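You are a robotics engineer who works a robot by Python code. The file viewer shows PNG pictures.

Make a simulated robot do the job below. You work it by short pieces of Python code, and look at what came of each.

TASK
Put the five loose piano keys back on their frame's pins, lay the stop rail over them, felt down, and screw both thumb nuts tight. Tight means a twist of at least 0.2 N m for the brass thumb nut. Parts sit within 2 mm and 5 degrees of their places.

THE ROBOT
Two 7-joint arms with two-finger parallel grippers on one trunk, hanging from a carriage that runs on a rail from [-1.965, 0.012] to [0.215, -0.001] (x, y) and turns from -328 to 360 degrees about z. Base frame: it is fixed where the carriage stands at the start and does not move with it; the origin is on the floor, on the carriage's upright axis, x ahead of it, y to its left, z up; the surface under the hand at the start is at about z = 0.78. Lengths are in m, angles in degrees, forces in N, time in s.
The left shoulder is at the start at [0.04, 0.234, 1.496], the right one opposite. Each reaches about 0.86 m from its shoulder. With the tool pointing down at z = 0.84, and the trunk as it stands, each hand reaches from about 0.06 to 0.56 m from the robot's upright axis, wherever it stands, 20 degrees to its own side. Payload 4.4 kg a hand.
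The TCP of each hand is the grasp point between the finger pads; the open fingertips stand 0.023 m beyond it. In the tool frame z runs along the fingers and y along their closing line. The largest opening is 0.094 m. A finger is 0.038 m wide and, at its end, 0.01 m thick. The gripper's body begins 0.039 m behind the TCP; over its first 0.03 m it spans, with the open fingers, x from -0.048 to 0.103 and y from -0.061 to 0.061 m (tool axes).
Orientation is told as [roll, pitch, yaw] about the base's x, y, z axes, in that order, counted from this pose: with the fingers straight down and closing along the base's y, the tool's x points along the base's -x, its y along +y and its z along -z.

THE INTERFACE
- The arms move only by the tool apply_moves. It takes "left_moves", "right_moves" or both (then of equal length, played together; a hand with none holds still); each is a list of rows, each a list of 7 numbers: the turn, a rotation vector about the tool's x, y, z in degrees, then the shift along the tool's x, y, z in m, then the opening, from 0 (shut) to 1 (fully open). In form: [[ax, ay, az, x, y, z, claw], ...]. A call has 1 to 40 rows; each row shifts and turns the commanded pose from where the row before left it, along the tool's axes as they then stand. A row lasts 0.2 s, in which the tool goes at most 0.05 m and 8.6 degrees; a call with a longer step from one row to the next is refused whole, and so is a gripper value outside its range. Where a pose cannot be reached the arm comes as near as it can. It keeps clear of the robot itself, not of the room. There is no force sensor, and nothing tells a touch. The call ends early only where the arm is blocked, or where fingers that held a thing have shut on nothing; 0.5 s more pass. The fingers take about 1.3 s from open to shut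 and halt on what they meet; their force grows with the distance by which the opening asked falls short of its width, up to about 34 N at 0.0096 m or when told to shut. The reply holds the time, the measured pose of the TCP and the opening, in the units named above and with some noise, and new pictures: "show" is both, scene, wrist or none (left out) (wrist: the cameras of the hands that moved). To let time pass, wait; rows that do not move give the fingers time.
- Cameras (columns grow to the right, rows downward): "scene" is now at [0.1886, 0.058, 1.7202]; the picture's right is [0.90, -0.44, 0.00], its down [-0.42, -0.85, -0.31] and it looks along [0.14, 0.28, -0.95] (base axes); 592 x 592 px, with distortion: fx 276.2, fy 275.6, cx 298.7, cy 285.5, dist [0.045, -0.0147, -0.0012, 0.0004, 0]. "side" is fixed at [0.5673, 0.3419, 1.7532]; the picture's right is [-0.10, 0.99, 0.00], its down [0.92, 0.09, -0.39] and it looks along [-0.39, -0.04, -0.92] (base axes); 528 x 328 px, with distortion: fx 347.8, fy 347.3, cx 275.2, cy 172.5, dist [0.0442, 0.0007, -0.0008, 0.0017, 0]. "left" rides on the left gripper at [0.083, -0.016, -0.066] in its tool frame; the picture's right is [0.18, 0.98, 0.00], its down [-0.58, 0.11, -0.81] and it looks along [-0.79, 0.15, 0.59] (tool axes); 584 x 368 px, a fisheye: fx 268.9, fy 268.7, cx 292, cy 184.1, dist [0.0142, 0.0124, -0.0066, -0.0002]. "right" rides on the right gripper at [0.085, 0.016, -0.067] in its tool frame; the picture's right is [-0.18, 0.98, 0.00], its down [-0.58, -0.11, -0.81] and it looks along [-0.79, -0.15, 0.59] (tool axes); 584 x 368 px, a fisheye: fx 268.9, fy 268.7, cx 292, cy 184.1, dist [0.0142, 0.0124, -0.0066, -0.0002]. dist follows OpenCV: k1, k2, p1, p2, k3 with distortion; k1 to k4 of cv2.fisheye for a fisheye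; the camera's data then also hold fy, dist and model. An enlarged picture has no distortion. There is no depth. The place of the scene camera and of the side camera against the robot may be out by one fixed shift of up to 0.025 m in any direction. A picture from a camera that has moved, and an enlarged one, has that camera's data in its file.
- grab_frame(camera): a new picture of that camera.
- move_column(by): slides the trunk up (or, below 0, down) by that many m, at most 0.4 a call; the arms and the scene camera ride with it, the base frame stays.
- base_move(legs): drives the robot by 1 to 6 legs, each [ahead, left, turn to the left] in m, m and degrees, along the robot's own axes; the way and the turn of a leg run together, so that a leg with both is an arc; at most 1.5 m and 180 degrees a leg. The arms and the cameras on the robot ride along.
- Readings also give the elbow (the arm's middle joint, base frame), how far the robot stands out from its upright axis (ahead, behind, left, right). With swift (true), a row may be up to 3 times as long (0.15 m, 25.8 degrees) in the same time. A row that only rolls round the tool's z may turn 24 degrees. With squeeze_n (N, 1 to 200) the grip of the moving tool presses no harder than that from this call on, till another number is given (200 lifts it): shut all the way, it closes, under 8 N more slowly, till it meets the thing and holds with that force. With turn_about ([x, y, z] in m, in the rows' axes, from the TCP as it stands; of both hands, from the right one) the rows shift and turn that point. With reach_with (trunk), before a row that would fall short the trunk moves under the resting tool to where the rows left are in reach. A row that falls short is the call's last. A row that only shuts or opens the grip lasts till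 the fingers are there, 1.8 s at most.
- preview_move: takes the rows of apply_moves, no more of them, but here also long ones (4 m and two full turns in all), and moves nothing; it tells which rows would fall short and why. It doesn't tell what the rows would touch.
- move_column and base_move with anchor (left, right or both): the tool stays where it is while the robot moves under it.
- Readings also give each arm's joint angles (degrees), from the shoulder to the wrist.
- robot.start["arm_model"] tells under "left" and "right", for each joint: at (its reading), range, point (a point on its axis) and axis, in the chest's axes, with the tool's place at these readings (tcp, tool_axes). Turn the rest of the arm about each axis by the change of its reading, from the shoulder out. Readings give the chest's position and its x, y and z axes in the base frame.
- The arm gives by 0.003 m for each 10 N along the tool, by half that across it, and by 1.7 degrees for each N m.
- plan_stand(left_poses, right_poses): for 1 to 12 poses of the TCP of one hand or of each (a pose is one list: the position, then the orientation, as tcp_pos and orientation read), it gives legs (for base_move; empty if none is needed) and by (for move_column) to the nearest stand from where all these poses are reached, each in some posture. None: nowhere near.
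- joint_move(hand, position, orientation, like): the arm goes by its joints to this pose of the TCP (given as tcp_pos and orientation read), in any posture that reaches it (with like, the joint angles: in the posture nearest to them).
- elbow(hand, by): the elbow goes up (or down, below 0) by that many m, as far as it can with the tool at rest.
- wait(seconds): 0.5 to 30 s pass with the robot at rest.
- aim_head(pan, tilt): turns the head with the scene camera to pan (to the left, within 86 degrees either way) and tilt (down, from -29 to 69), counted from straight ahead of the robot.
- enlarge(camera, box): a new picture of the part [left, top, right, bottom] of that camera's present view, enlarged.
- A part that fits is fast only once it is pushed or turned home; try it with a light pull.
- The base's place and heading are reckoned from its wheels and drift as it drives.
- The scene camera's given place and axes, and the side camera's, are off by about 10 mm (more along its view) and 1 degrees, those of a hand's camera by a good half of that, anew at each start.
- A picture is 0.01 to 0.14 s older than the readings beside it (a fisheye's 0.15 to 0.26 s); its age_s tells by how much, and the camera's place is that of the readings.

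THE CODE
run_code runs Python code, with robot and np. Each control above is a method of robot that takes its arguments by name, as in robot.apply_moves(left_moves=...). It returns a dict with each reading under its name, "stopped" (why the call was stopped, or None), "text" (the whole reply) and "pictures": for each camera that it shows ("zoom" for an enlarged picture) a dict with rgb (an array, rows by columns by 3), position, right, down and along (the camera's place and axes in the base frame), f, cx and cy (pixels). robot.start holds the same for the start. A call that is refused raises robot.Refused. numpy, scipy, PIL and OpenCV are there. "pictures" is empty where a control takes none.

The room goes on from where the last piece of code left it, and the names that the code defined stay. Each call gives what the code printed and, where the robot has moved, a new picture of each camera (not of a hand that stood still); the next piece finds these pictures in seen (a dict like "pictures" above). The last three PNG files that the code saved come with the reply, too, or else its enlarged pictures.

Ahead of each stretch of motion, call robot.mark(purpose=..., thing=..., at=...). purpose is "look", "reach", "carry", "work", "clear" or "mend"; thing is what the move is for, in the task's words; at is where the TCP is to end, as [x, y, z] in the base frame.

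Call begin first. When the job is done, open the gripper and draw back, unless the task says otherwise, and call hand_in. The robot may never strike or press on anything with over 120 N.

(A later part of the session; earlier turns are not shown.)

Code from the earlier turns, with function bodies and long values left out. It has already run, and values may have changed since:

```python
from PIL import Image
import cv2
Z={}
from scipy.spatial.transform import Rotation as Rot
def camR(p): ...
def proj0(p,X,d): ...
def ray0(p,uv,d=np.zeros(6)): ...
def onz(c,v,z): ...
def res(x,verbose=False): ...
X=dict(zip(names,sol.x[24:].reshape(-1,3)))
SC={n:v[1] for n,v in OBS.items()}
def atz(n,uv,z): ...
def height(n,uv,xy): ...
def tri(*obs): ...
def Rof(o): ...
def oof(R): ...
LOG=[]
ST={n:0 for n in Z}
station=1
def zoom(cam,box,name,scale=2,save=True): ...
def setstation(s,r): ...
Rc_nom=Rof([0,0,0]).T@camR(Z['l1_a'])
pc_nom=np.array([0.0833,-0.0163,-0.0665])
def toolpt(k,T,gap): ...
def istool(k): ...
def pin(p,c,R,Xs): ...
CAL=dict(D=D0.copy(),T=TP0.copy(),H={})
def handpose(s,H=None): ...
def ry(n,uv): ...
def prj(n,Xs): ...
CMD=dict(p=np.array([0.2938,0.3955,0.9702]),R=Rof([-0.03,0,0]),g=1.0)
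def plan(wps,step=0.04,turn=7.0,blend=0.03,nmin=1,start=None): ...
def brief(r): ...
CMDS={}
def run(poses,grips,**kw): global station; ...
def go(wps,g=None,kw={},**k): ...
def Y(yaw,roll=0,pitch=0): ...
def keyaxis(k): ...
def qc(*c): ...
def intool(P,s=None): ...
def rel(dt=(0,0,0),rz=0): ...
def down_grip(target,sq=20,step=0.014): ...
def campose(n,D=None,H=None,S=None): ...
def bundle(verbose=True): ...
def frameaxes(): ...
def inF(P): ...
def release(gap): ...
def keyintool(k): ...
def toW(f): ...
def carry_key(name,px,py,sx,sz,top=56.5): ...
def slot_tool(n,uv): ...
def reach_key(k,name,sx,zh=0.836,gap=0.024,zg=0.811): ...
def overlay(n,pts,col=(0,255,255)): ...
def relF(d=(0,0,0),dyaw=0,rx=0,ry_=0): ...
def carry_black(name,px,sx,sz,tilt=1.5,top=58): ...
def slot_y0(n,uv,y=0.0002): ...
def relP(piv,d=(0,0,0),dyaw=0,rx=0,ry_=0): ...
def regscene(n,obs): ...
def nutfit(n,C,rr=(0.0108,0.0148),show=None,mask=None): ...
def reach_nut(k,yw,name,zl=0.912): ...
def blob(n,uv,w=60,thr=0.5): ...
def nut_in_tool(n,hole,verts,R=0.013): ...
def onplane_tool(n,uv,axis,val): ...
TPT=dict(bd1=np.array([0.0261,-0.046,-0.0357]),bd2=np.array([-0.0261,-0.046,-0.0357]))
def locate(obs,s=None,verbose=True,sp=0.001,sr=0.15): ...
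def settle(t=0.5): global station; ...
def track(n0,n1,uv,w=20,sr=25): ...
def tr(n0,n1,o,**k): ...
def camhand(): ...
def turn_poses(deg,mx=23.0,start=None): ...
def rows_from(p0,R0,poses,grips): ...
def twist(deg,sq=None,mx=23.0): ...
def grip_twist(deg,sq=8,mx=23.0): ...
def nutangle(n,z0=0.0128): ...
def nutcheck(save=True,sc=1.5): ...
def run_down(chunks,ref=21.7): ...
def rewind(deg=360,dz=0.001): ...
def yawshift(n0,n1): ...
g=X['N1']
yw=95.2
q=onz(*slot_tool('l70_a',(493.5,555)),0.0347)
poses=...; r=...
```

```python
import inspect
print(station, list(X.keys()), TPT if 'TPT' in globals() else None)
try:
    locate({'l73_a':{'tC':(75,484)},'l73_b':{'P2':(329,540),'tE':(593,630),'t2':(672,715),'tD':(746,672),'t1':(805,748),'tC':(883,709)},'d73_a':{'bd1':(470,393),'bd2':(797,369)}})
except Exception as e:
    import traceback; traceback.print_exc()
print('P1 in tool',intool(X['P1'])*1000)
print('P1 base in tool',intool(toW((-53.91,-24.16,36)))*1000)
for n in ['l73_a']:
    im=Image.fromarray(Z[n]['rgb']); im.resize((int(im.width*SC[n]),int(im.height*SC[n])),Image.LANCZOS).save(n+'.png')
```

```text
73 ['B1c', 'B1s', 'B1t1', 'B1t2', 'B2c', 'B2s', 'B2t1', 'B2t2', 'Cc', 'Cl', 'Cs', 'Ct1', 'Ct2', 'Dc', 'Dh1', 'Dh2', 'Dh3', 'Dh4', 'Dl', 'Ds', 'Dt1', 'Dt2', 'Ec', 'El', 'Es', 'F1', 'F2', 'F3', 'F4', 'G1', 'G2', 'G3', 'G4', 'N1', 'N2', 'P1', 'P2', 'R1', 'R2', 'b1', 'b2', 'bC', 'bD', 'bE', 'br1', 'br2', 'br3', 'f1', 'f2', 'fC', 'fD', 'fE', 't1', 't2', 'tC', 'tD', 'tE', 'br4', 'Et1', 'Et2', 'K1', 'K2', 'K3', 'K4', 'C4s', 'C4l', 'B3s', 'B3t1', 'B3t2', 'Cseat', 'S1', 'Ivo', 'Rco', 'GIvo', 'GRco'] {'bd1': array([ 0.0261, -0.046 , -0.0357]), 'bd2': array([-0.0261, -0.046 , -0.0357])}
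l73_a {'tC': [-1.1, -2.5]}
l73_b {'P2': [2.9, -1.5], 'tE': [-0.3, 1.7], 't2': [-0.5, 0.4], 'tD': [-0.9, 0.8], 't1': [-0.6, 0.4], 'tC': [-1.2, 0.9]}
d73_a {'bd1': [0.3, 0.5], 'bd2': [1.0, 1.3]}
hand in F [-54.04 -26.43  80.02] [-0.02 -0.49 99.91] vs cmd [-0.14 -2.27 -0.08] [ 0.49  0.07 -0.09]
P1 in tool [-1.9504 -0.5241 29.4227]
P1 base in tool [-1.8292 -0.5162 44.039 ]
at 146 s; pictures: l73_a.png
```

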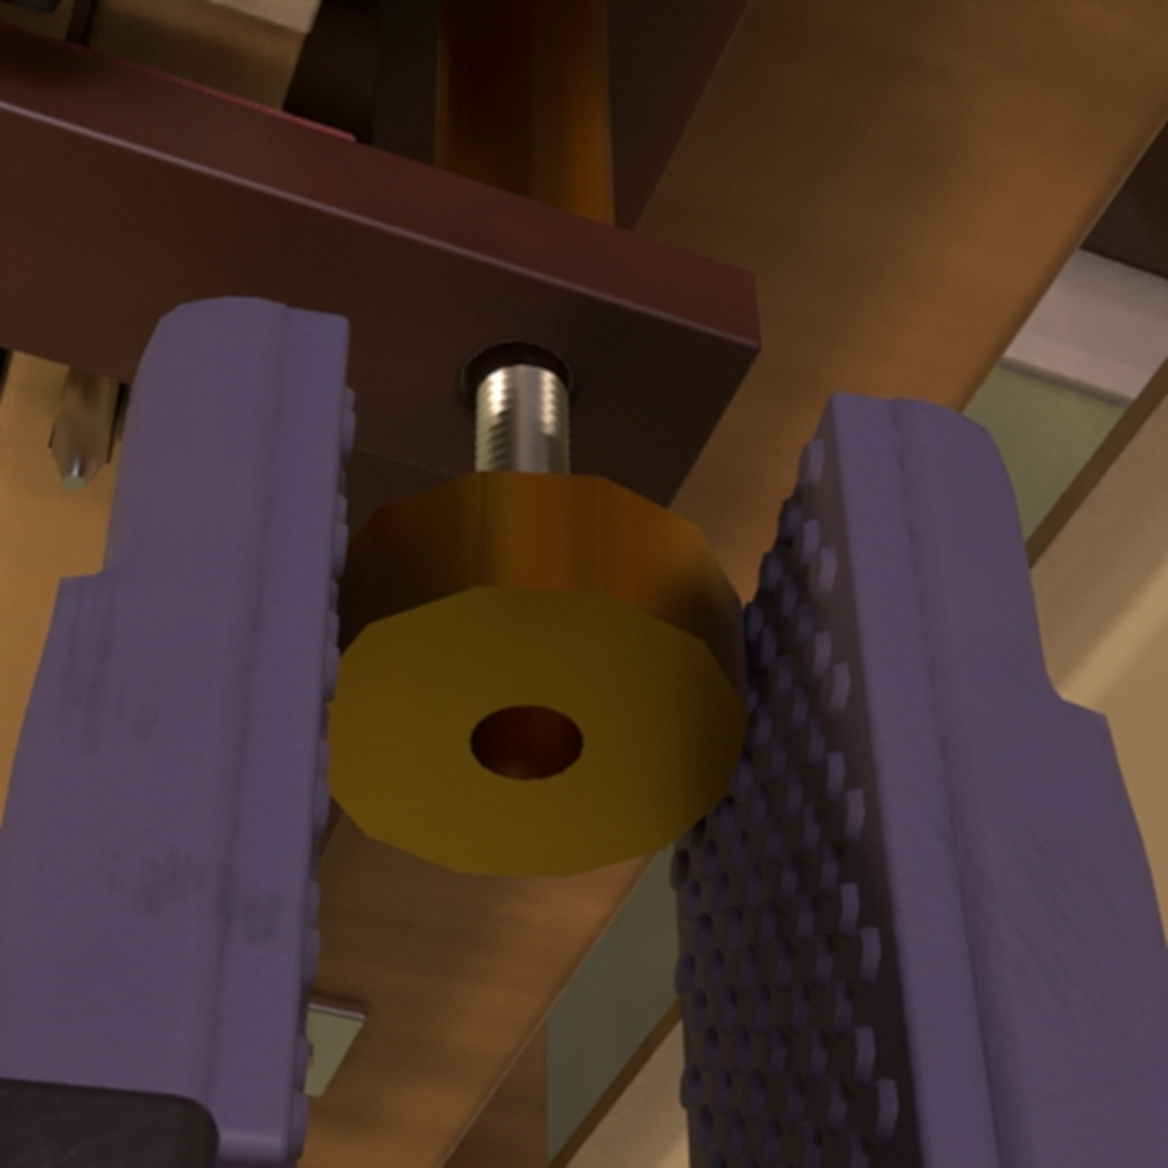

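```python
ph,Rh,_=handpose(station)
print('stud base pred',prj('l73_a',toW((-53.91,-24.16,36))),'top',prj('l73_a',X['P1']))
o,d=ry('l73_a',(527,742))
ol=(o-ph)@Rh; dl=d@Rh
for zt in (0.0117,0.0122,0.0127):
    print('nut hole at tool z',zt,(ol+dl*(zt-ol[2])/dl[2])*1000)
print('stud base from px',intool(atz('l73_a',(523,398),toW((0,0,36))[2]))*1000)
print('rail hole from px',intool(atz('l73_a',(518,381),toW((0,0,36))[2]))*1000)
print('tcp over stud cmd', toW((-53.91,-24.16,50.6)), CMD['p']+CMD['R']@np.array([-0.001,-0.0003,0]))
```

```text
stud base pred [516.257  389.0374] top [515.0413 544.4345]
nut hole at tool z 0.0117 [-0.4041 -0.0342 11.7   ]
nut hole at tool z 0.0122 [-0.9678  0.0695 12.2   ]
nut hole at tool z 0.0127 [-1.5314  0.1732 12.7   ]
stud base from px [-2.5028  0.0652 44.0446]
rail hole from px [-1.1328 -0.5238 44.033 ]
tcp over stud cmd [0.0876 0.1983 0.8692] [0.0878 0.1993 0.8987]
at 146 s; pictures: none, as the robot has not moved
```

```python
tgt=rel((-0.0011,-0.0002,0.016))
robot.mark(purpose='carry',thing='second thumb nut',at=tgt[0].tolist())
r=go([rel((-0.0011,-0.0002,0.002)),tgt],step=0.003,blend=0.0005)
nutcheck()
print(CMD['p'])
```

```text
st 74 t 147.7 stop None tcp [0.087, 0.1983, 0.8849] [0.2, -0.1, 100.0] gap 0.0251 err mm [-0.6 -1.1  2.2] deg [0.06 0.21 0.  ]
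   q [-33.6, 38.1, -39.2, 134.0, 2.9, -85.2, 152.2] elbow [-0.1121, 0.4501, 1.108] chest z 1.3765 out [0.57, 0.187, 0.531, 0.308]
   nut n74 (np.float64(8.6), array([-1. ,  0.2]), np.float64(1.67))
[0.0876 0.1994 0.8827]
at 148 s; pictures: scene, left, side, n74.png
```

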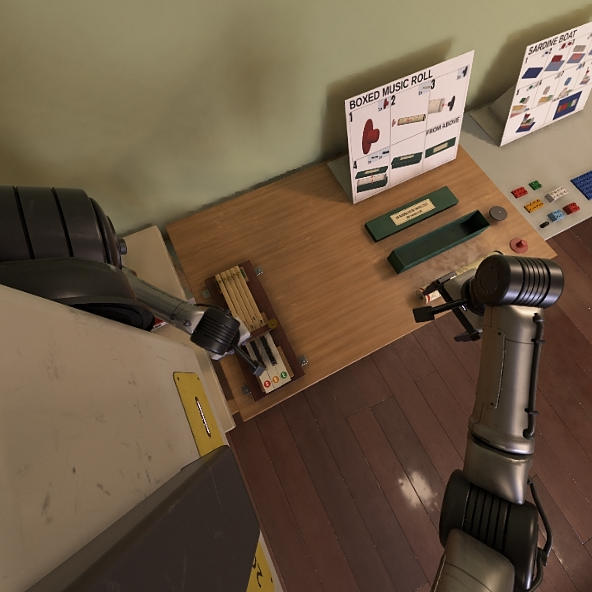

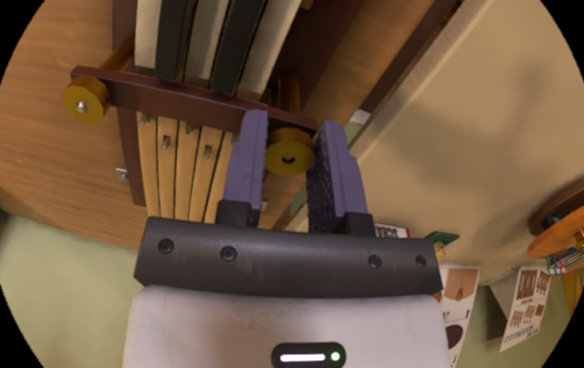

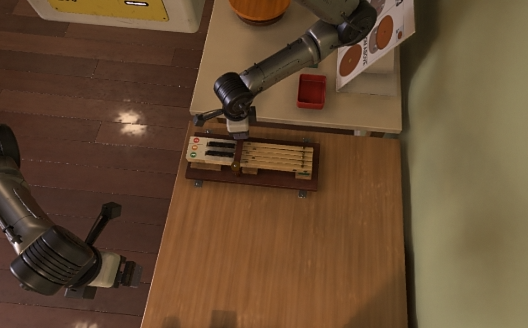

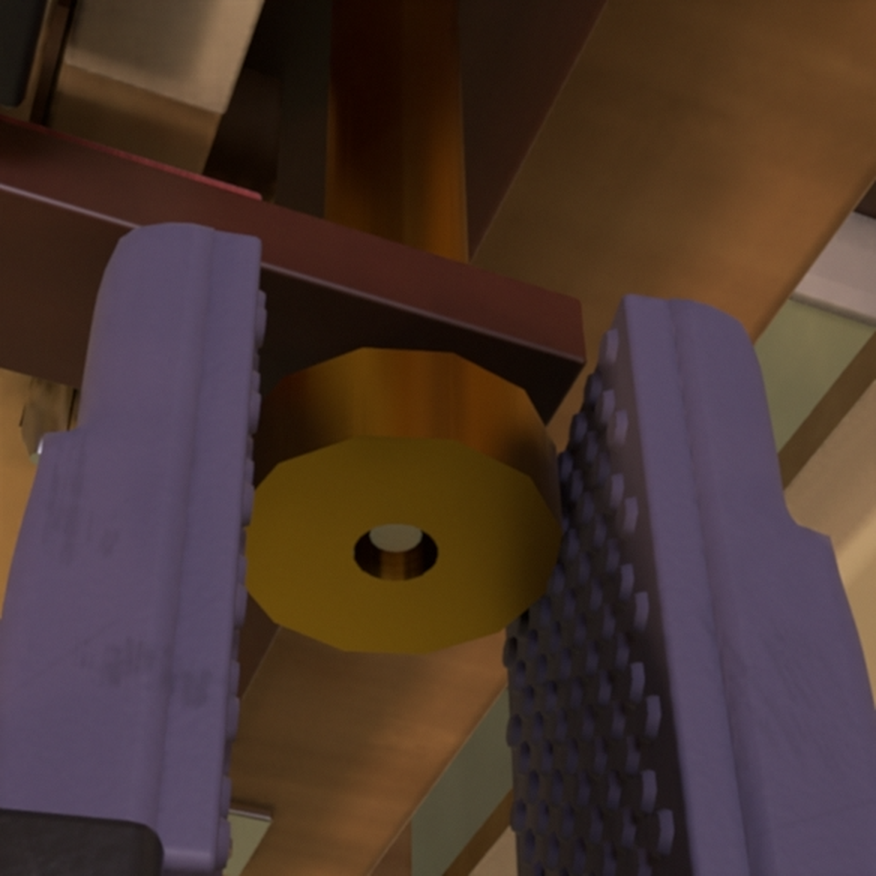

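```python
robot.mark(purpose='work',thing='second thumb nut',at=(CMD['p']-[0,0,0.002]).tolist())
off=np.array([-0.0008,0,0]); c=CMD['p']+CMD['R']@off
poses=[(c-R@off,R) for p,R in turn_poses(360)]
r=run(poses,[0.0]*len(poses),squeeze_n=8)
nutcheck()
```

```text
st 75 t 151.7 stop None tcp [0.0886, 0.1978, 0.8834] [0.0, -0.2, 100.0] gap 0.0251 err mm [ 1.  -1.6  0.7] deg [ 0.2   0.03 -0.  ]
   q [41.9, 44.3, -129.9, 133.5, 10.7, -76.7, -144.6] elbow [0.2154, 0.4774, 1.1504] chest z 1.3768 out [0.57, 0.094, 0.559, 0.308]
   nut n75 (np.float64(9.6), array([-1.85,  0.39]), np.float64(1.48))
at 152 s; pictures: scene, side, n75.png
```

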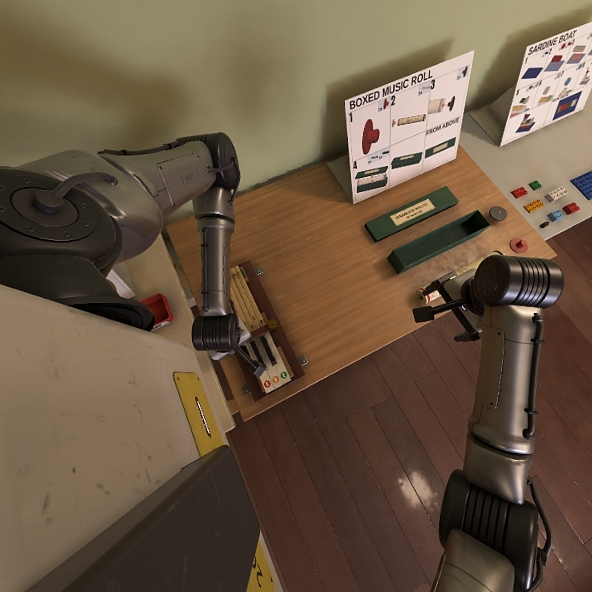

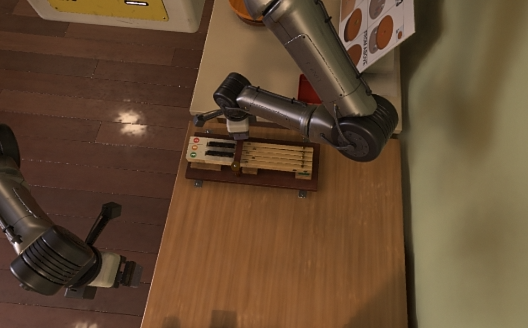

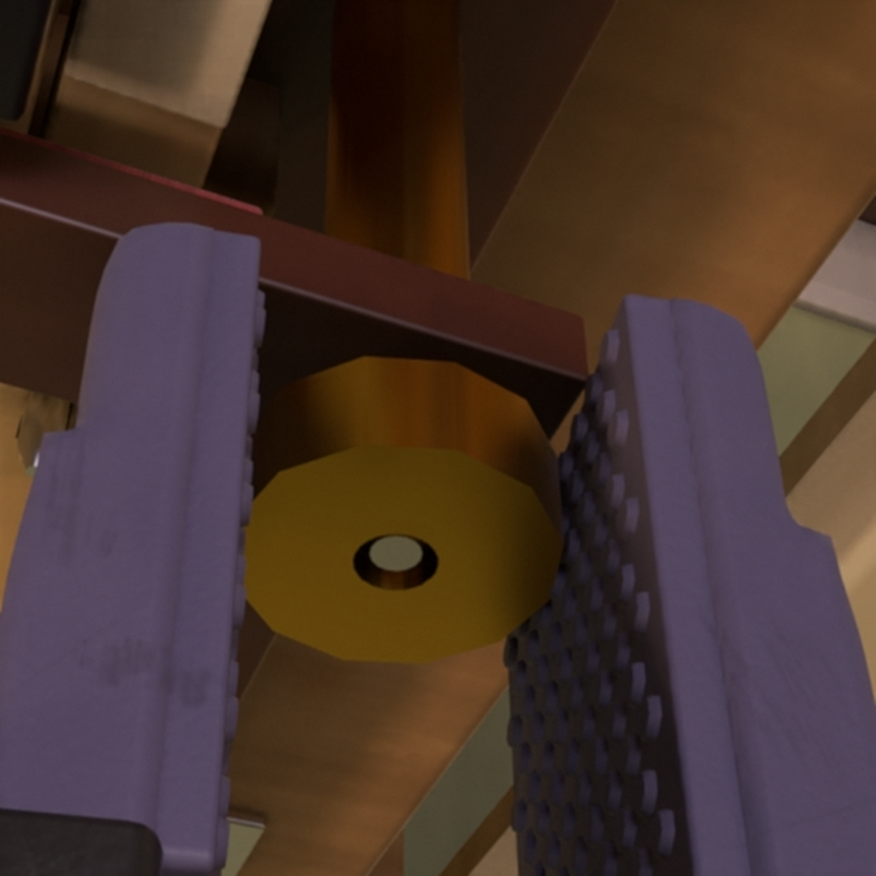

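```python
for n in sorted([k for k in Z if k[0]=='n' and k[1:].isdigit()],key=lambda k:int(k[1:])):
    s=ST[n]
    print(n,nutangle(n), np.round(Rot.from_matrix(CMDS[s][1]@Y(0).T).as_rotvec(degrees=True)[2],1), CMDS[s][0], handpose(s)[2])
```

```text
n53 (np.float64(21.0), array([-0.12,  0.09]), np.float64(1.96)) -15.0 [0.1948 0.1983 0.8827] 0.0236
n54 (np.float64(21.3), array([-0.05,  0.16]), np.float64(1.71)) -135.0 [0.1948 0.1983 0.8827] 0.0236
n55 (np.float64(21.4), array([0.4 , 0.02]), np.float64(1.76)) 105.0 [0.1948 0.1983 0.8827] 0.0236
n57 (np.float64(21.2), array([-0.14,  0.17]), np.float64(1.67)) 15.0 [0.1948 0.1983 0.8814] 0.024
n58 (np.float64(21.2), array([-0.13,  0.18]), np.float64(1.92)) -75.0 [0.1948 0.1983 0.8814] 0.024
n59 (np.float64(21.7), array([0.06, 0.17]), np.float64(1.55)) -165.0 [0.1948 0.1983 0.8814] 0.024
n60 (np.float64(21.5), array([0.25, 0.05]), np.float64(1.64)) 105.0 [0.1948 0.1983 0.8814] 0.024
n62 (np.float64(10.1), array([-0.67,  0.2 ]), np.float64(1.58)) 55.0 [0.1948 0.1983 0.8807] 0.0244
n63 (np.float64(10.7), array([-0.65,  0.17]), np.float64(1.56)) 55.0 [0.1948 0.1983 0.8807] 0.0244
n65 (np.float64(5.7), array([-0.77,  0.14]), np.float64(1.54)) 47.0 [0.1948 0.1983 0.8807] 0.0235
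n67 (np.float64(5.0), array([-0.62,  0.12]), np.float64(1.53)) 44.5 [0.1948 0.1983 0.8807] 0.0236
n68 (np.float64(5.0), array([-0.21,  0.03]), np.float64(1.47)) 44.5 [0.1948 0.1983 0.8807] 0.0336
n71 (np.float64(8.3), array([-1.56,  0.21]), np.float64(1.35)) 95.2 [0.1094 0.598  0.8043] 0.0251
n74 (np.float64(8.6), array([-1. ,  0.2]), np.float64(1.67)) 100.0 [0.0876 0.1994 0.8827] 0.0251
n75 (np.float64(9.6), array([-1.85,  0.39]), np.float64(1.48)) 100.0 [0.0876 0.1994 0.8827] 0.0251
at 152 s; pictures: none, as the robot has not moved
```

```python
def rewind_poses(deg,dt):
    ps=turn_poses(-(deg-6)); n=len(ps); d=CMD['R']@np.array(dt,float)
    poses=[(CMD['p'].copy(),CMD['R'].copy())]+[(p+d*[1,1,0]*min(1,(i+1)/3),R) for i,(p,R) in enumerate(ps)]
    p,R=poses[-1]; poses.append((p+d*[0,0,1],R@Rot.from_euler('z',-6,degrees=True).as_matrix()))
    return poses
poses=rewind_poses(373,(-0.0006,0,0.0007))
nxt=turn_poses(373,start=poses[-1])
pv=robot.preview_move(left_moves=rows_from(CMD['p'],CMD['R'],poses,[0.36]*len(poses)))
print(pv['text'][:600])
print(robot.start['arm_model']['left'] if False else '')
```

```text
every row is in reach
at 152 s; pictures: scene, side
```

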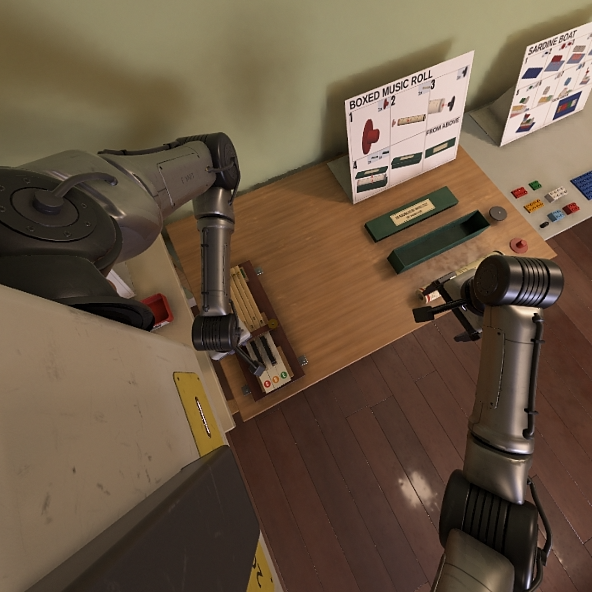

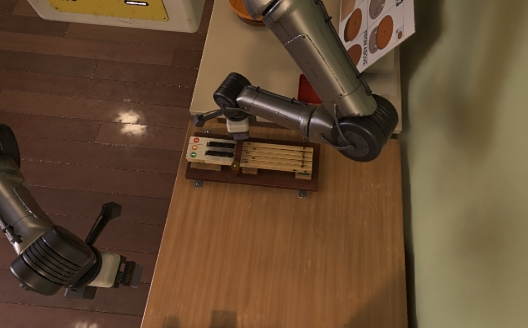

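```python
r=run(poses,[0.034/0.094]*len(poses))
nutcheck()
if not r['stopped']:
    r=grip_twist(373)
    nutcheck()
```

```text
st 76 t 156.6 stop None tcp [0.087, 0.1982, 0.8828] [0.4, -0.1, 113.3] gap 0.0344 err mm [-0.5 -1.8  0.8] deg [-0.07  0.41  0.3 ]
   q [-47.1, 16.0, -17.4, 133.6, -2.2, -84.7, 136.9] elbow [-0.2024, 0.3267, 1.1068] chest z 1.3764 out [0.571, 0.285, 0.398, 0.308]
   nut n76 (np.float64(20.9), array([-1.11,  0.14]), np.float64(1.32))
st 77 t 162.4 stop None tcp [0.0872, 0.1979, 0.8824] [0.0, 0.0, 100.2] gap 0.0238 err mm [-0.3 -2.1  0.4] deg [0.  0.  0.2]
   q [41.5, 44.8, -129.6, 133.5, 10.3, -76.4, -144.9] elbow [0.2122, 0.4784, 1.1501] chest z 1.3768 out [0.57, 0.094, 0.561, 0.308]
   nut n77 (np.float64(21.5), array([-1.08,  0.41]), np.float64(1.45))
at 162 s; pictures: scene, side, n76.png, n77.png
```

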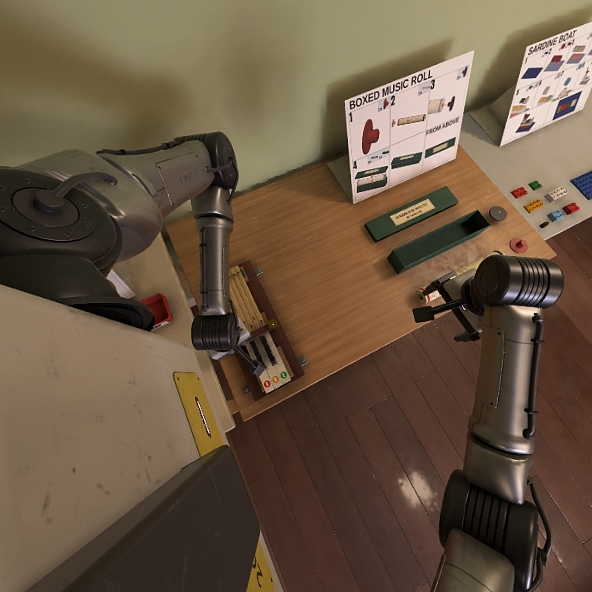

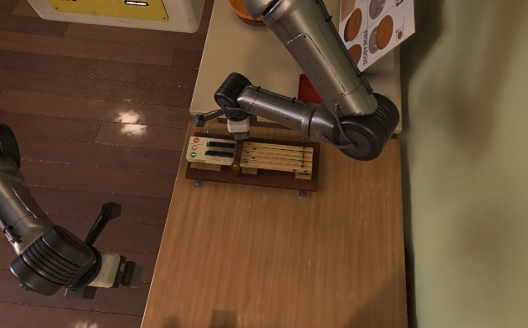

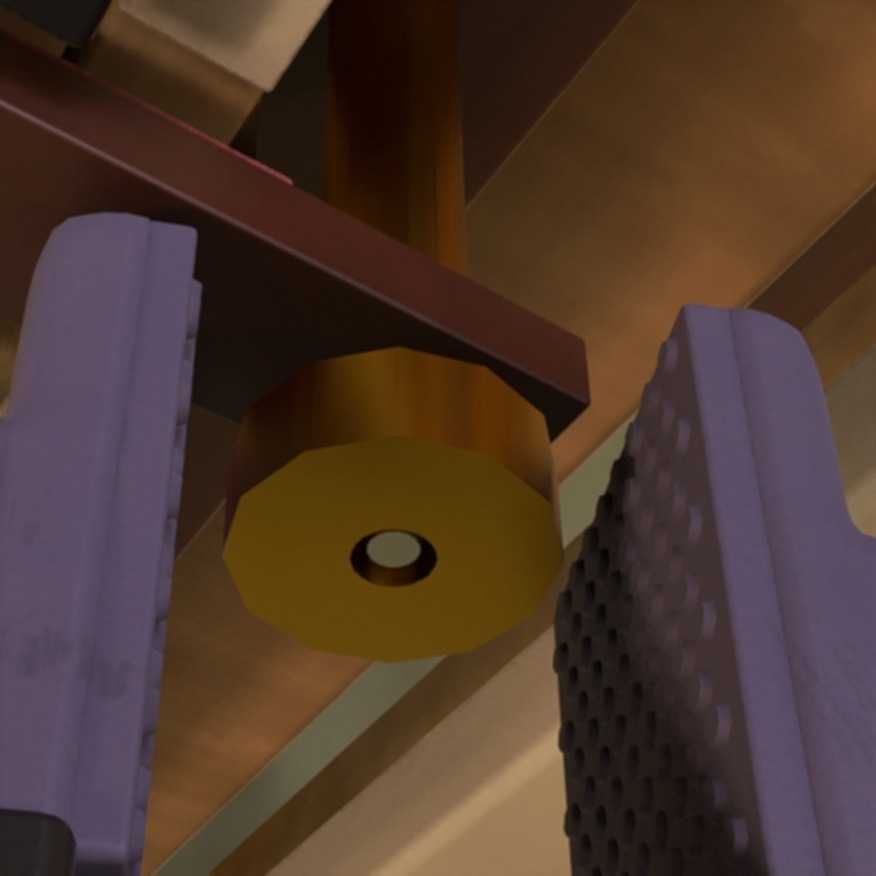

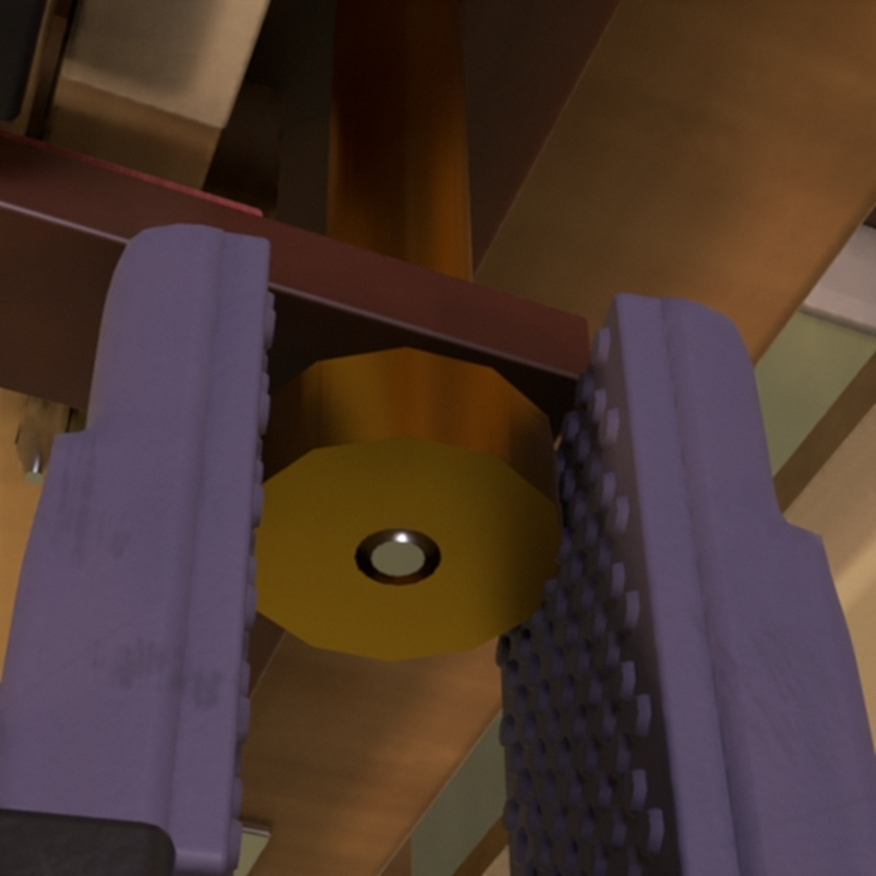

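```python
r=rewind(360,dz=0.0007)
if not r['stopped']:
    r=grip_twist(360)
    nutcheck()
```

```text
st 78 t 167.7 stop None tcp [0.0878, 0.1983, 0.8824] [0.1, -0.3, 100.2] gap 0.0337 err mm [ 0.3 -1.7  1.1] deg [0.28 0.15 0.2 ]
   q [-45.1, 21.1, -21.6, 133.4, -1.6, -85.0, 130.2] elbow [-0.1907, 0.3591, 1.1068] chest z 1.3767 out [0.57, 0.271, 0.432, 0.308]
st 79 t 173.1 stop None tcp [0.0877, 0.1986, 0.8806] [0.0, 0.0, 100.5] gap 0.024 err mm [ 0.2 -1.4 -0.7] deg [0.  0.  0.5]
   q [41.3, 44.9, -129.4, 133.4, 10.3, -76.3, -144.9] elbow [0.2121, 0.4827, 1.1479] chest z 1.3764 out [0.57, 0.094, 0.562, 0.308]
   nut n79 (np.float64(21.9), array([-0.69,  0.33]), np.float64(1.49))
at 173 s; pictures: scene, side, n79.png
```

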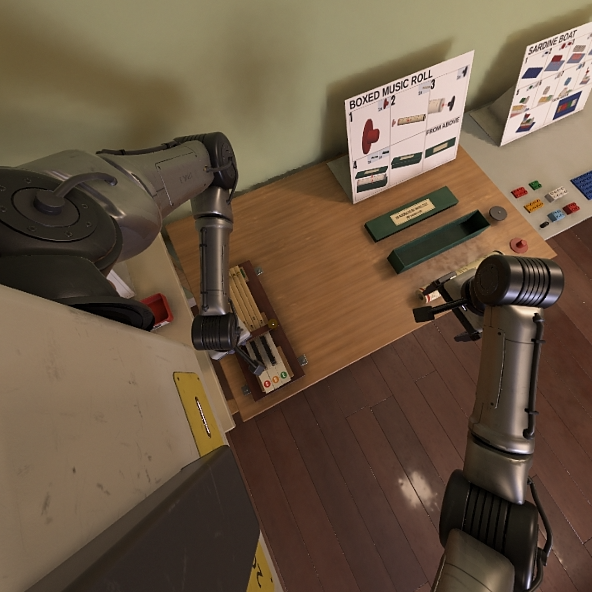

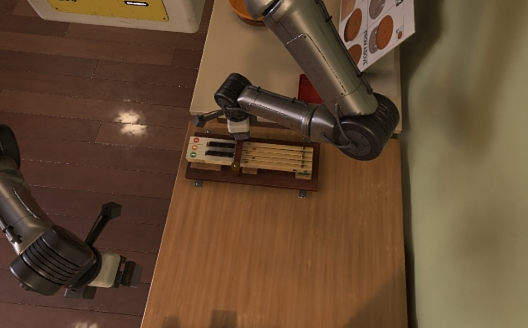

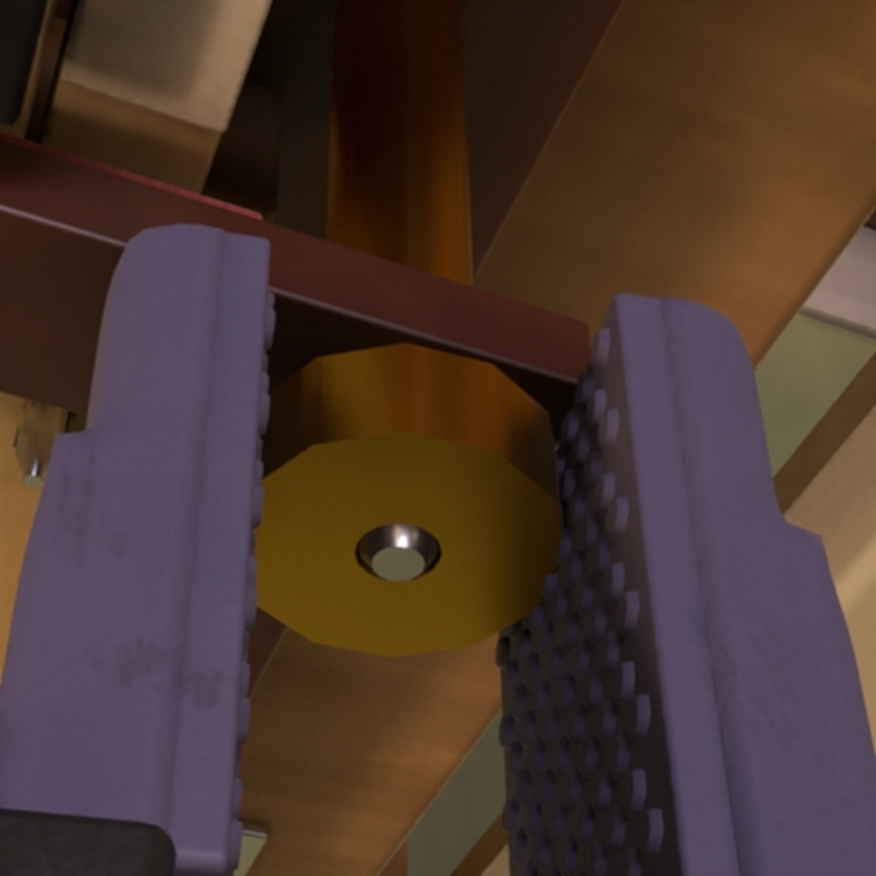

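```python
def tipc(n):
    a=Z[n]['rgb'].astype(float); s=SC[n]
    ang,dxy,_=nutangle(n)
    d=CAL['D'][2]; c=pc_nom+d[:3]; R=Rot.from_rotvec(d[3:]).as_matrix()@Rc_nom
    uv=pin(Z[n],c,R,np.array([dxy[0]/1000,dxy[1]/1000,0.0128]))
    u0,v0=np.round(uv).astype(int)
    # flood fill of flat tip face
    best=None
    for dv in range(0,18):
        patch=a[v0+dv-5:v0+dv+6,u0-8:u0+9].reshape(-1,3); sd=patch.std(0).sum()
        if patch.mean(0)[2]>35 and (best is None or sd<best[0]): best=(sd,dv,patch.mean(0))
    m=(np.linalg.norm(a-best[2],axis=2)<22).astype(np.uint8)
    m=cv2.morphologyEx(m,cv2.MORPH_OPEN,cv2.getStructuringElement(cv2.MORPH_ELLIPSE,(17,13)))
    nl,lab=cv2.connectedComponents(m); ys,xs=np.nonzero(lab==lab[v0+best[1],u0])
    return (np.array([xs.mean()+.5,ys.mean()+.5])-uv)*s,len(xs),uv
tiles=[]
for n in ['n55','n57','n58','n59','n60','n68','n77','n79']:
    try:
        t=tipc(n); print(n,t[0].round(1),t[1]); u,v=np.round(t[2]).astype(int)
        tiles.append(cv2.resize(Z[n]['rgb'][v-35:v+35,u-35:u+35],None,fx=4,fy=4,interpolation=cv2.INTER_CUBIC))
    except Exception as e: print(n,e)
Image.fromarray(np.vstack([np.hstack(tiles[:4]),np.hstack(tiles[4:8])])).save('cmp.png')
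```

```text
n55 [-0.5 11.9] 583
n57 [-0.8 14.3] 581
n58 [ 0.7 17. ] 448
n59 [-0.7 19.7] 609
n60 [-0.1 22. ] 600
n68 [-0. 22.] 615
n77 [-1.3  6.3] 583
n79 [-1.2 15.3] 581
at 173 s; pictures: cmp.png
```

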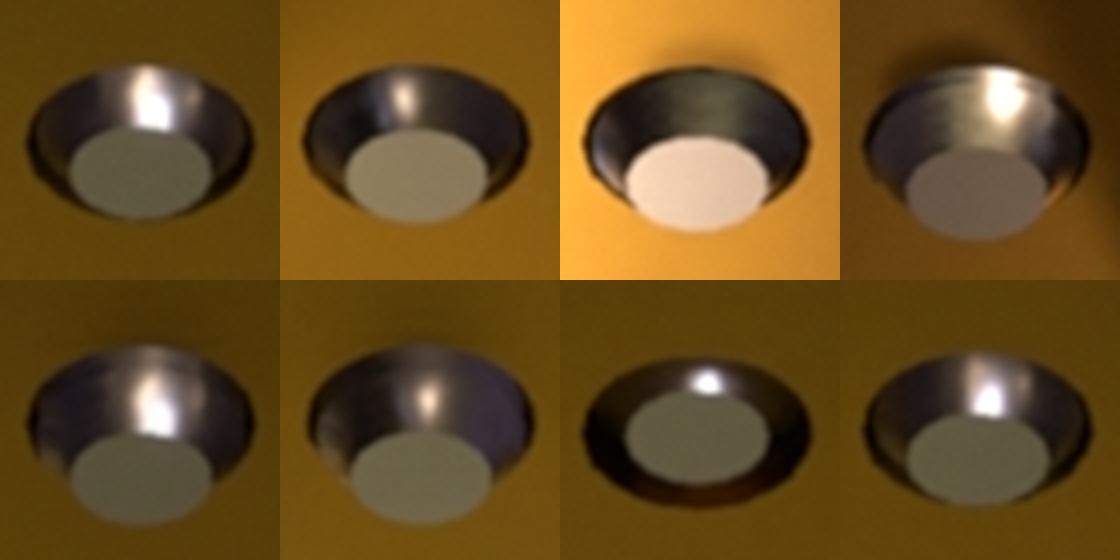

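```python
ps=turn_poses(35)
print(robot.preview_move(left_moves=rows_from(CMD['p'],CMD['R'],ps,[0]*len(ps)))['text'][:300])
r=rewind(360,dz=0.0006)
if not r['stopped']:
    print(run_down([340,18]))
```

```text
every row is in reach
st 80 t 178.2 stop None tcp [0.0875, 0.1984, 0.881] [0.4, 0.0, 100.4] gap 0.0339 err mm [-0.  -1.6  0.3] deg [-0.07  0.39  0.4 ]
   q [-45.1, 21.2, -21.5, 133.4, -1.1, -84.8, 130.2] elbow [-0.1899, 0.3601, 1.1086] chest z 1.3767 out [0.57, 0.27, 0.433, 0.308]
st 81 t 182.9 stop None tcp [0.0881, 0.1976, 0.8805] [0.0, 0.1, 120.7] gap 0.024 err mm [ 0.6 -2.4 -0.2] deg [-0.09 -0.05  0.7 ]
   q [36.4, 47.3, -123.4, 133.2, 9.9, -77.2, -129.4] elbow [0.1871, 0.4927, 1.1459] chest z 1.3763 out [0.57, 0.094, 0.571, 0.308]
   nut n81 (np.float64(24.1), array([-0.75,  0.12]), np.float64(1.23))
True
at 183 s; pictures: scene, left, side, n81.png
```

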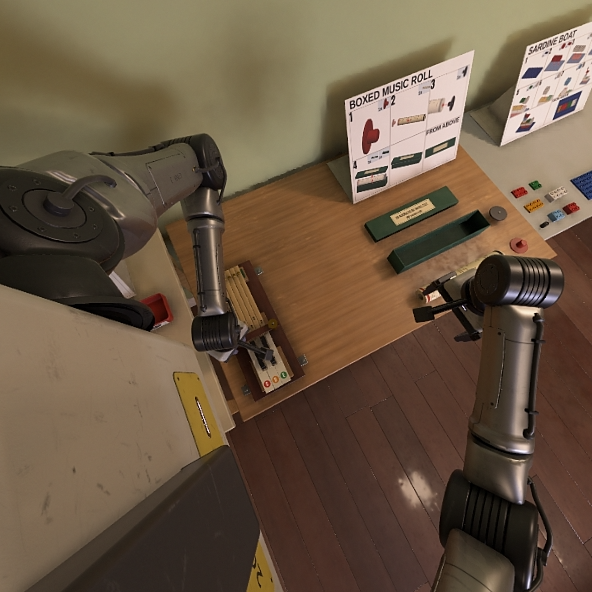

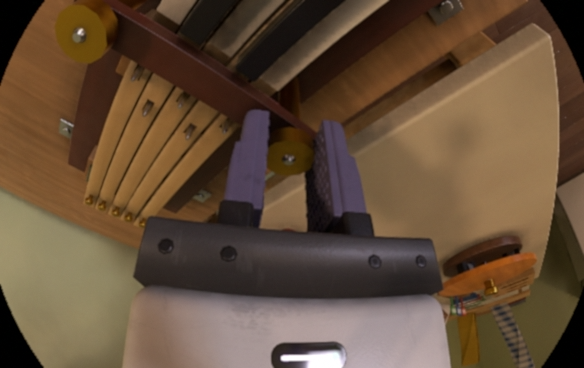

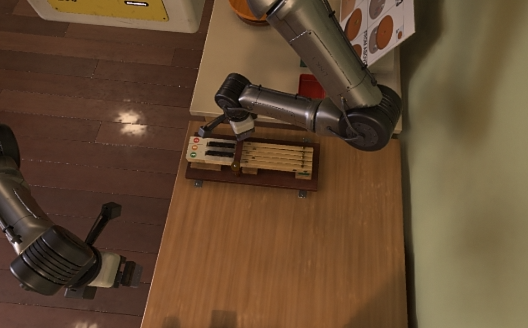

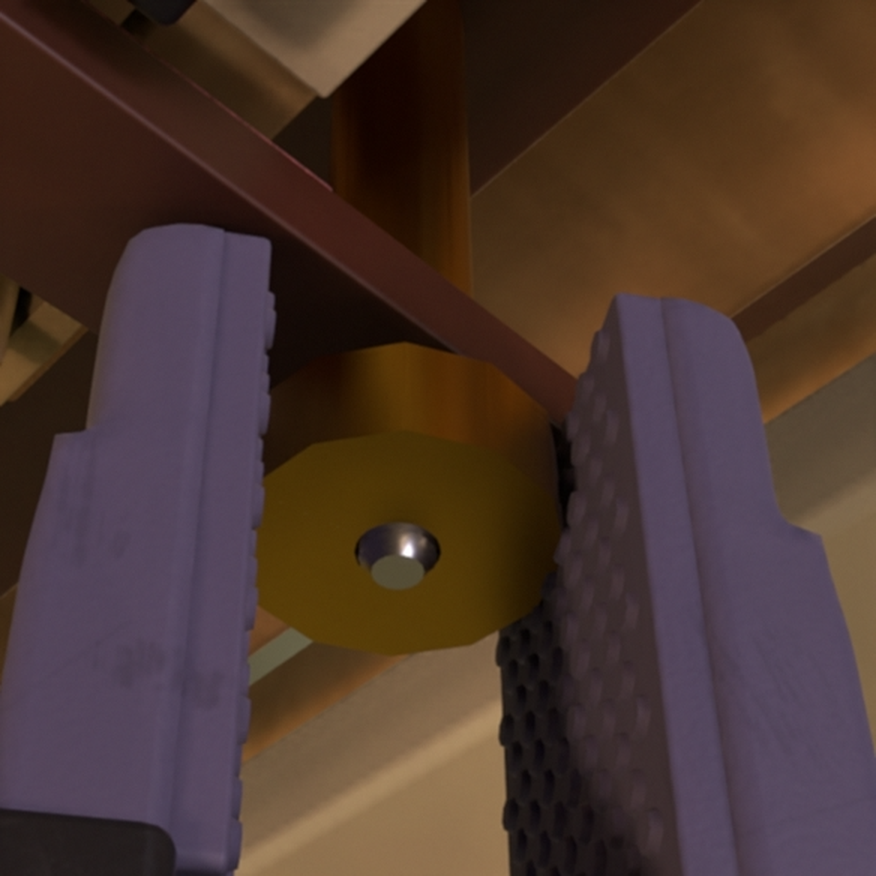

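```python
for n in ['n77','n79','n81']:
    print(n,[nutangle(n,z) for z in (0.011,0.0115,0.012,0.0125,0.013,0.0135)])
def enh(n):
    a=Z[n]['rgb'][215:450,160:385].astype(float); a=np.clip(a*2.2,0,255).astype(np.uint8); return cv2.resize(a,None,fx=2.5,fy=2.5,interpolation=cv2.INTER_CUBIC)
Image.fromarray(np.hstack([enh('n79'),enh('n81')])).save('cmp.png')
for r_ in LOG[-30:]:
    print(round(r_.get('time',r_.get('t',0)),1), r_['left_orientation'], r_['left_finger_gap'])
```

```text
n77 [(np.float64(22.0), array([0.48, 0.06]), np.float64(1.69)), (np.float64(21.5), array([0.04, 0.16]), np.float64(1.64)), (np.float64(21.6), array([-0.4 ,  0.27]), np.float64(1.57)), (np.float64(21.2), array([-0.83,  0.38]), np.float64(1.48)), (np.float64(22.1), array([-1.25,  0.42]), np.float64(1.44)), (np.float64(21.8), array([-1.67,  0.53]), np.float64(1.42))]
n79 [(np.float64(22.2), array([ 0.89, -0.04]), np.float64(1.71)), (np.float64(22.2), array([0.45, 0.08]), np.float64(1.68)), (np.float64(22.2), array([0.01, 0.18]), np.float64(1.63)), (np.float64(22.2), array([-0.43,  0.27]), np.float64(1.54)), (np.float64(22.0), array([-0.86,  0.37]), np.float64(1.45)), (np.float64(21.7), array([-1.26,  0.46]), np.float64(1.41))]
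n81 [(np.float64(23.4), array([ 0.94, -0.13]), np.float64(1.44)), (np.float64(21.4), array([ 0.46, -0.02]), np.float64(1.44)), (np.float64(23.4), array([-0.02,  0.05]), np.float64(1.39)), (np.float64(23.4), array([-0.49,  0.11]), np.float64(1.29)), (np.float64(24.1), array([-0.93,  0.16]), np.float64(1.19)), (np.float64(21.2), array([-1.34,  0.3 ]), np.float64(1.12))]
0 [0.3, -0.1, 105.5] 0.0336
0 [-0.1, 0.1, -14.9] 0.0236
0 [-0.3, 0.1, -134.9] 0.0236
0 [0.2, 0.0, 104.9] 0.0236
0 [0.0, -0.3, 105.4] 0.0337
0 [0.0, -0.1, 15.0] 0.024
0 [0.1, 0.3, -74.9] 0.024
0 [-0.2, 0.4, -164.8] 0.024
0 [0.0, -0.1, 105.3] 0.024
0 [0.5, -0.1, 105.4] 0.0336
0 [0.0, -0.1, 55.0] 0.0244
0 [0.0, -0.1, 55.0] 0.0244
0 [-0.1, -0.1, 47.8] 0.0235
0 [-0.1, -0.1, 47.6] 0.0235
0 [-0.1, -0.1, 45.6] 0.0236
0 [-0.2, 0.0, 45.4] 0.0236
0 [-0.1, 0.0, 44.9] 0.0336
0 [-0.1, -0.3, 95.4] 0.0397
0 [-0.1, -0.3, 95.4] 0.0397
0 [-0.1, -0.3, 95.4] 0.0251
0 [0.1, -0.2, 99.9] 0.0251
0 [0.2, -0.2, 100.0] 0.0251
0 [0.2, -0.1, 100.0] 0.0251
0 [0.0, -0.2, 100.0] 0.0251
0 [0.4, -0.1, 113.3] 0.0344
0 [0.0, 0.0, 100.2] 0.0238
0 [0.1, -0.3, 100.2] 0.0337
0 [0.0, 0.0, 100.5] 0.024
0 [0.4, 0.0, 100.4] 0.0339
0 [0.0, 0.1, 120.7] 0.024
at 183 s; pictures: cmp.png
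```

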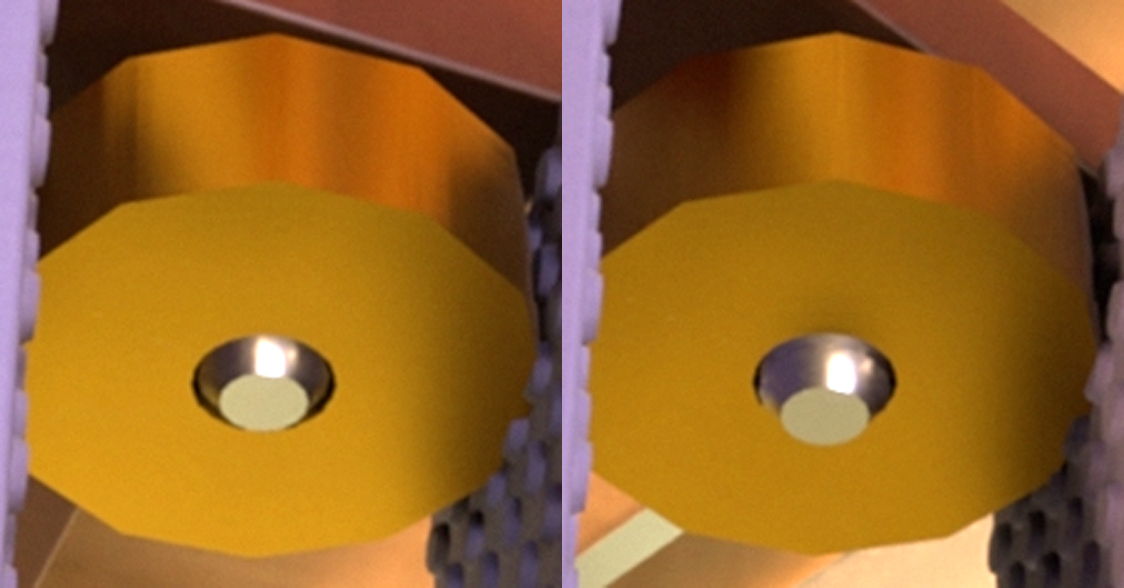

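```python
def nutcheck(save=True,sc=1.5):
    n='n%d'%station; zoom('left',[230,80,360,210],n,sc,save=save); a=[nutangle(n,z) for z in (0.0105,0.011,0.0115)]; print('   nut',n,a); return float(np.median([x[0] for x in a]))
r=twist(20,mx=12); a=nutcheck()
Image.fromarray(np.hstack([enh('n81'),enh('n%d'%station)])).save('cmp.png')
```

```text
st 82 t 183.9 stop None tcp [0.0881, 0.1976, 0.8808] [0.0, -0.1, 100.7] gap 0.0247 err mm [ 0.6 -2.4  0.1] deg [0.1  0.02 0.7 ]
   q [42.3, 44.1, -130.8, 133.1, 10.3, -76.1, -143.4] elbow [0.2175, 0.4766, 1.1505] chest z 1.3761 out [0.571, 0.094, 0.559, 0.308]
   nut n82 [(np.float64(17.5), array([ 1.66, -0.25]), np.float64(1.53)), (np.float64(17.5), array([ 1.21, -0.14]), np.float64(1.58)), (np.float64(17.4), array([ 0.76, -0.04]), np.float64(1.6))]
at 184 s; pictures: scene, left, side, n82.png, cmp.png
```

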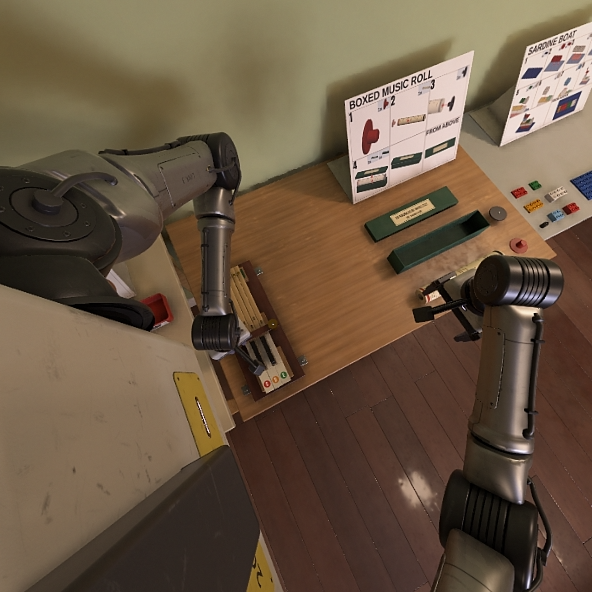

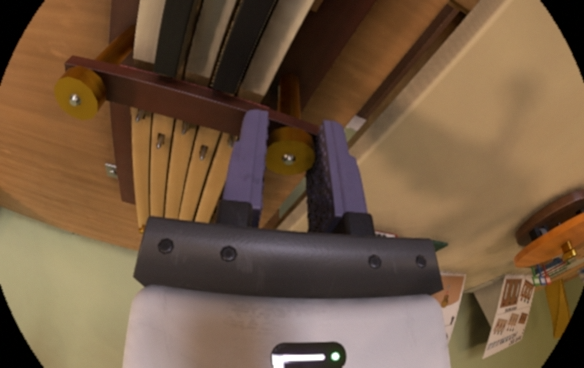

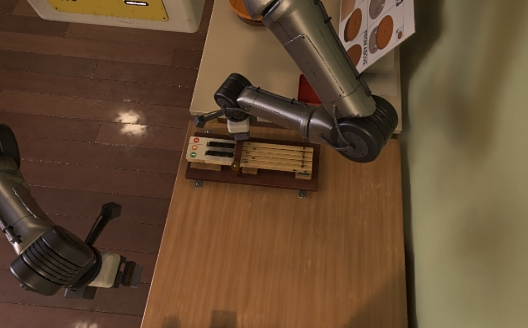

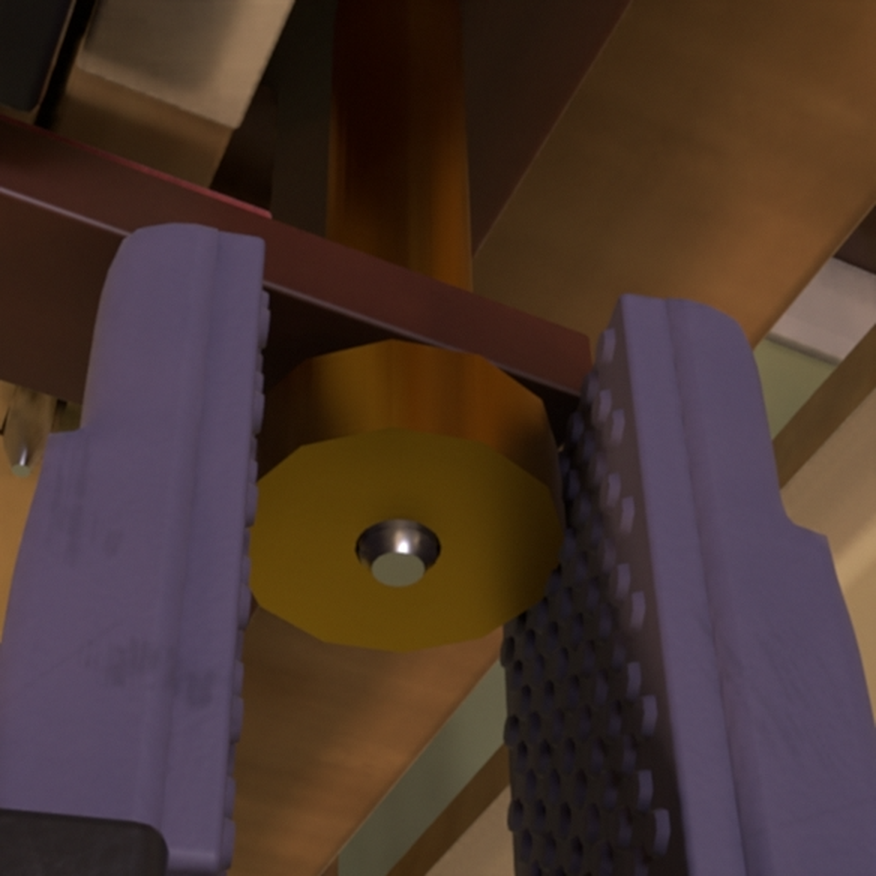

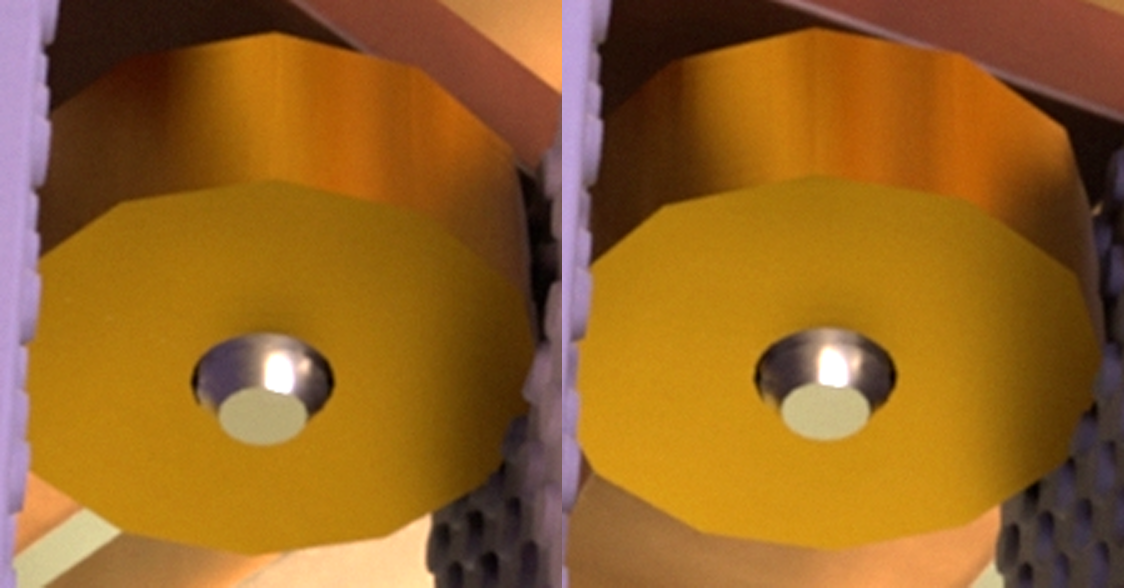

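```python
print('before',camhand())
r=grip_twist(5.5,sq=17,mx=3); settle(); a=nutcheck(); print([camhand()[1] for i in range(4)])
Image.fromarray(np.hstack([enh('n82'),enh('n%d'%station)])).save('cmp.png')
zoom('left',[40,20,250,230],'y%d'%station,1.0)
```

```text
before (array([-54.46, -25.37,  63.76]), array([ -0.05,  -0.01, 100.7 ]))
st 83 t 185.0 stop None tcp [0.0881, 0.1978, 0.8808] [-0.2, -0.1, 95.3] gap 0.0245 err mm [ 0.6 -2.2  0.1] deg [ 0.12 -0.19  0.8 ]
   q [43.8, 43.2, -132.6, 133.2, 10.4, -75.8, -147.2] elbow [0.2223, 0.4736, 1.1517] chest z 1.3761 out [0.57, 0.094, 0.555, 0.308]
st 84 t 185.5 stop None tcp [0.0881, 0.1978, 0.8808] [-0.2, 0.0, 95.1] gap 0.0245 err mm [ 0.6 -2.2  0.1] deg [ 0.02 -0.2   0.6 ]
   q [43.8, 43.2, -132.6, 133.2, 10.4, -75.8, -147.4] elbow [0.226, 0.4748, 1.1528] chest z 1.3761 out [0.57, 0.094, 0.555, 0.308]
   nut n84 [(np.float64(12.8), array([ 1.89, -0.24]), np.float64(1.66)), (np.float64(12.9), array([ 1.45, -0.14]), np.float64(1.71)), (np.float64(13.1), array([ 0.99, -0.06]), np.float64(1.71))]
[array([-0.06, -0.17, 95.09]), array([-0.06, -0.17, 95.09]), array([-0.06, -0.17, 95.09]), array([-0.06, -0.17, 95.09])]
at 185 s; pictures: scene, left, side, n84.png, cmp.png, y84.png
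```

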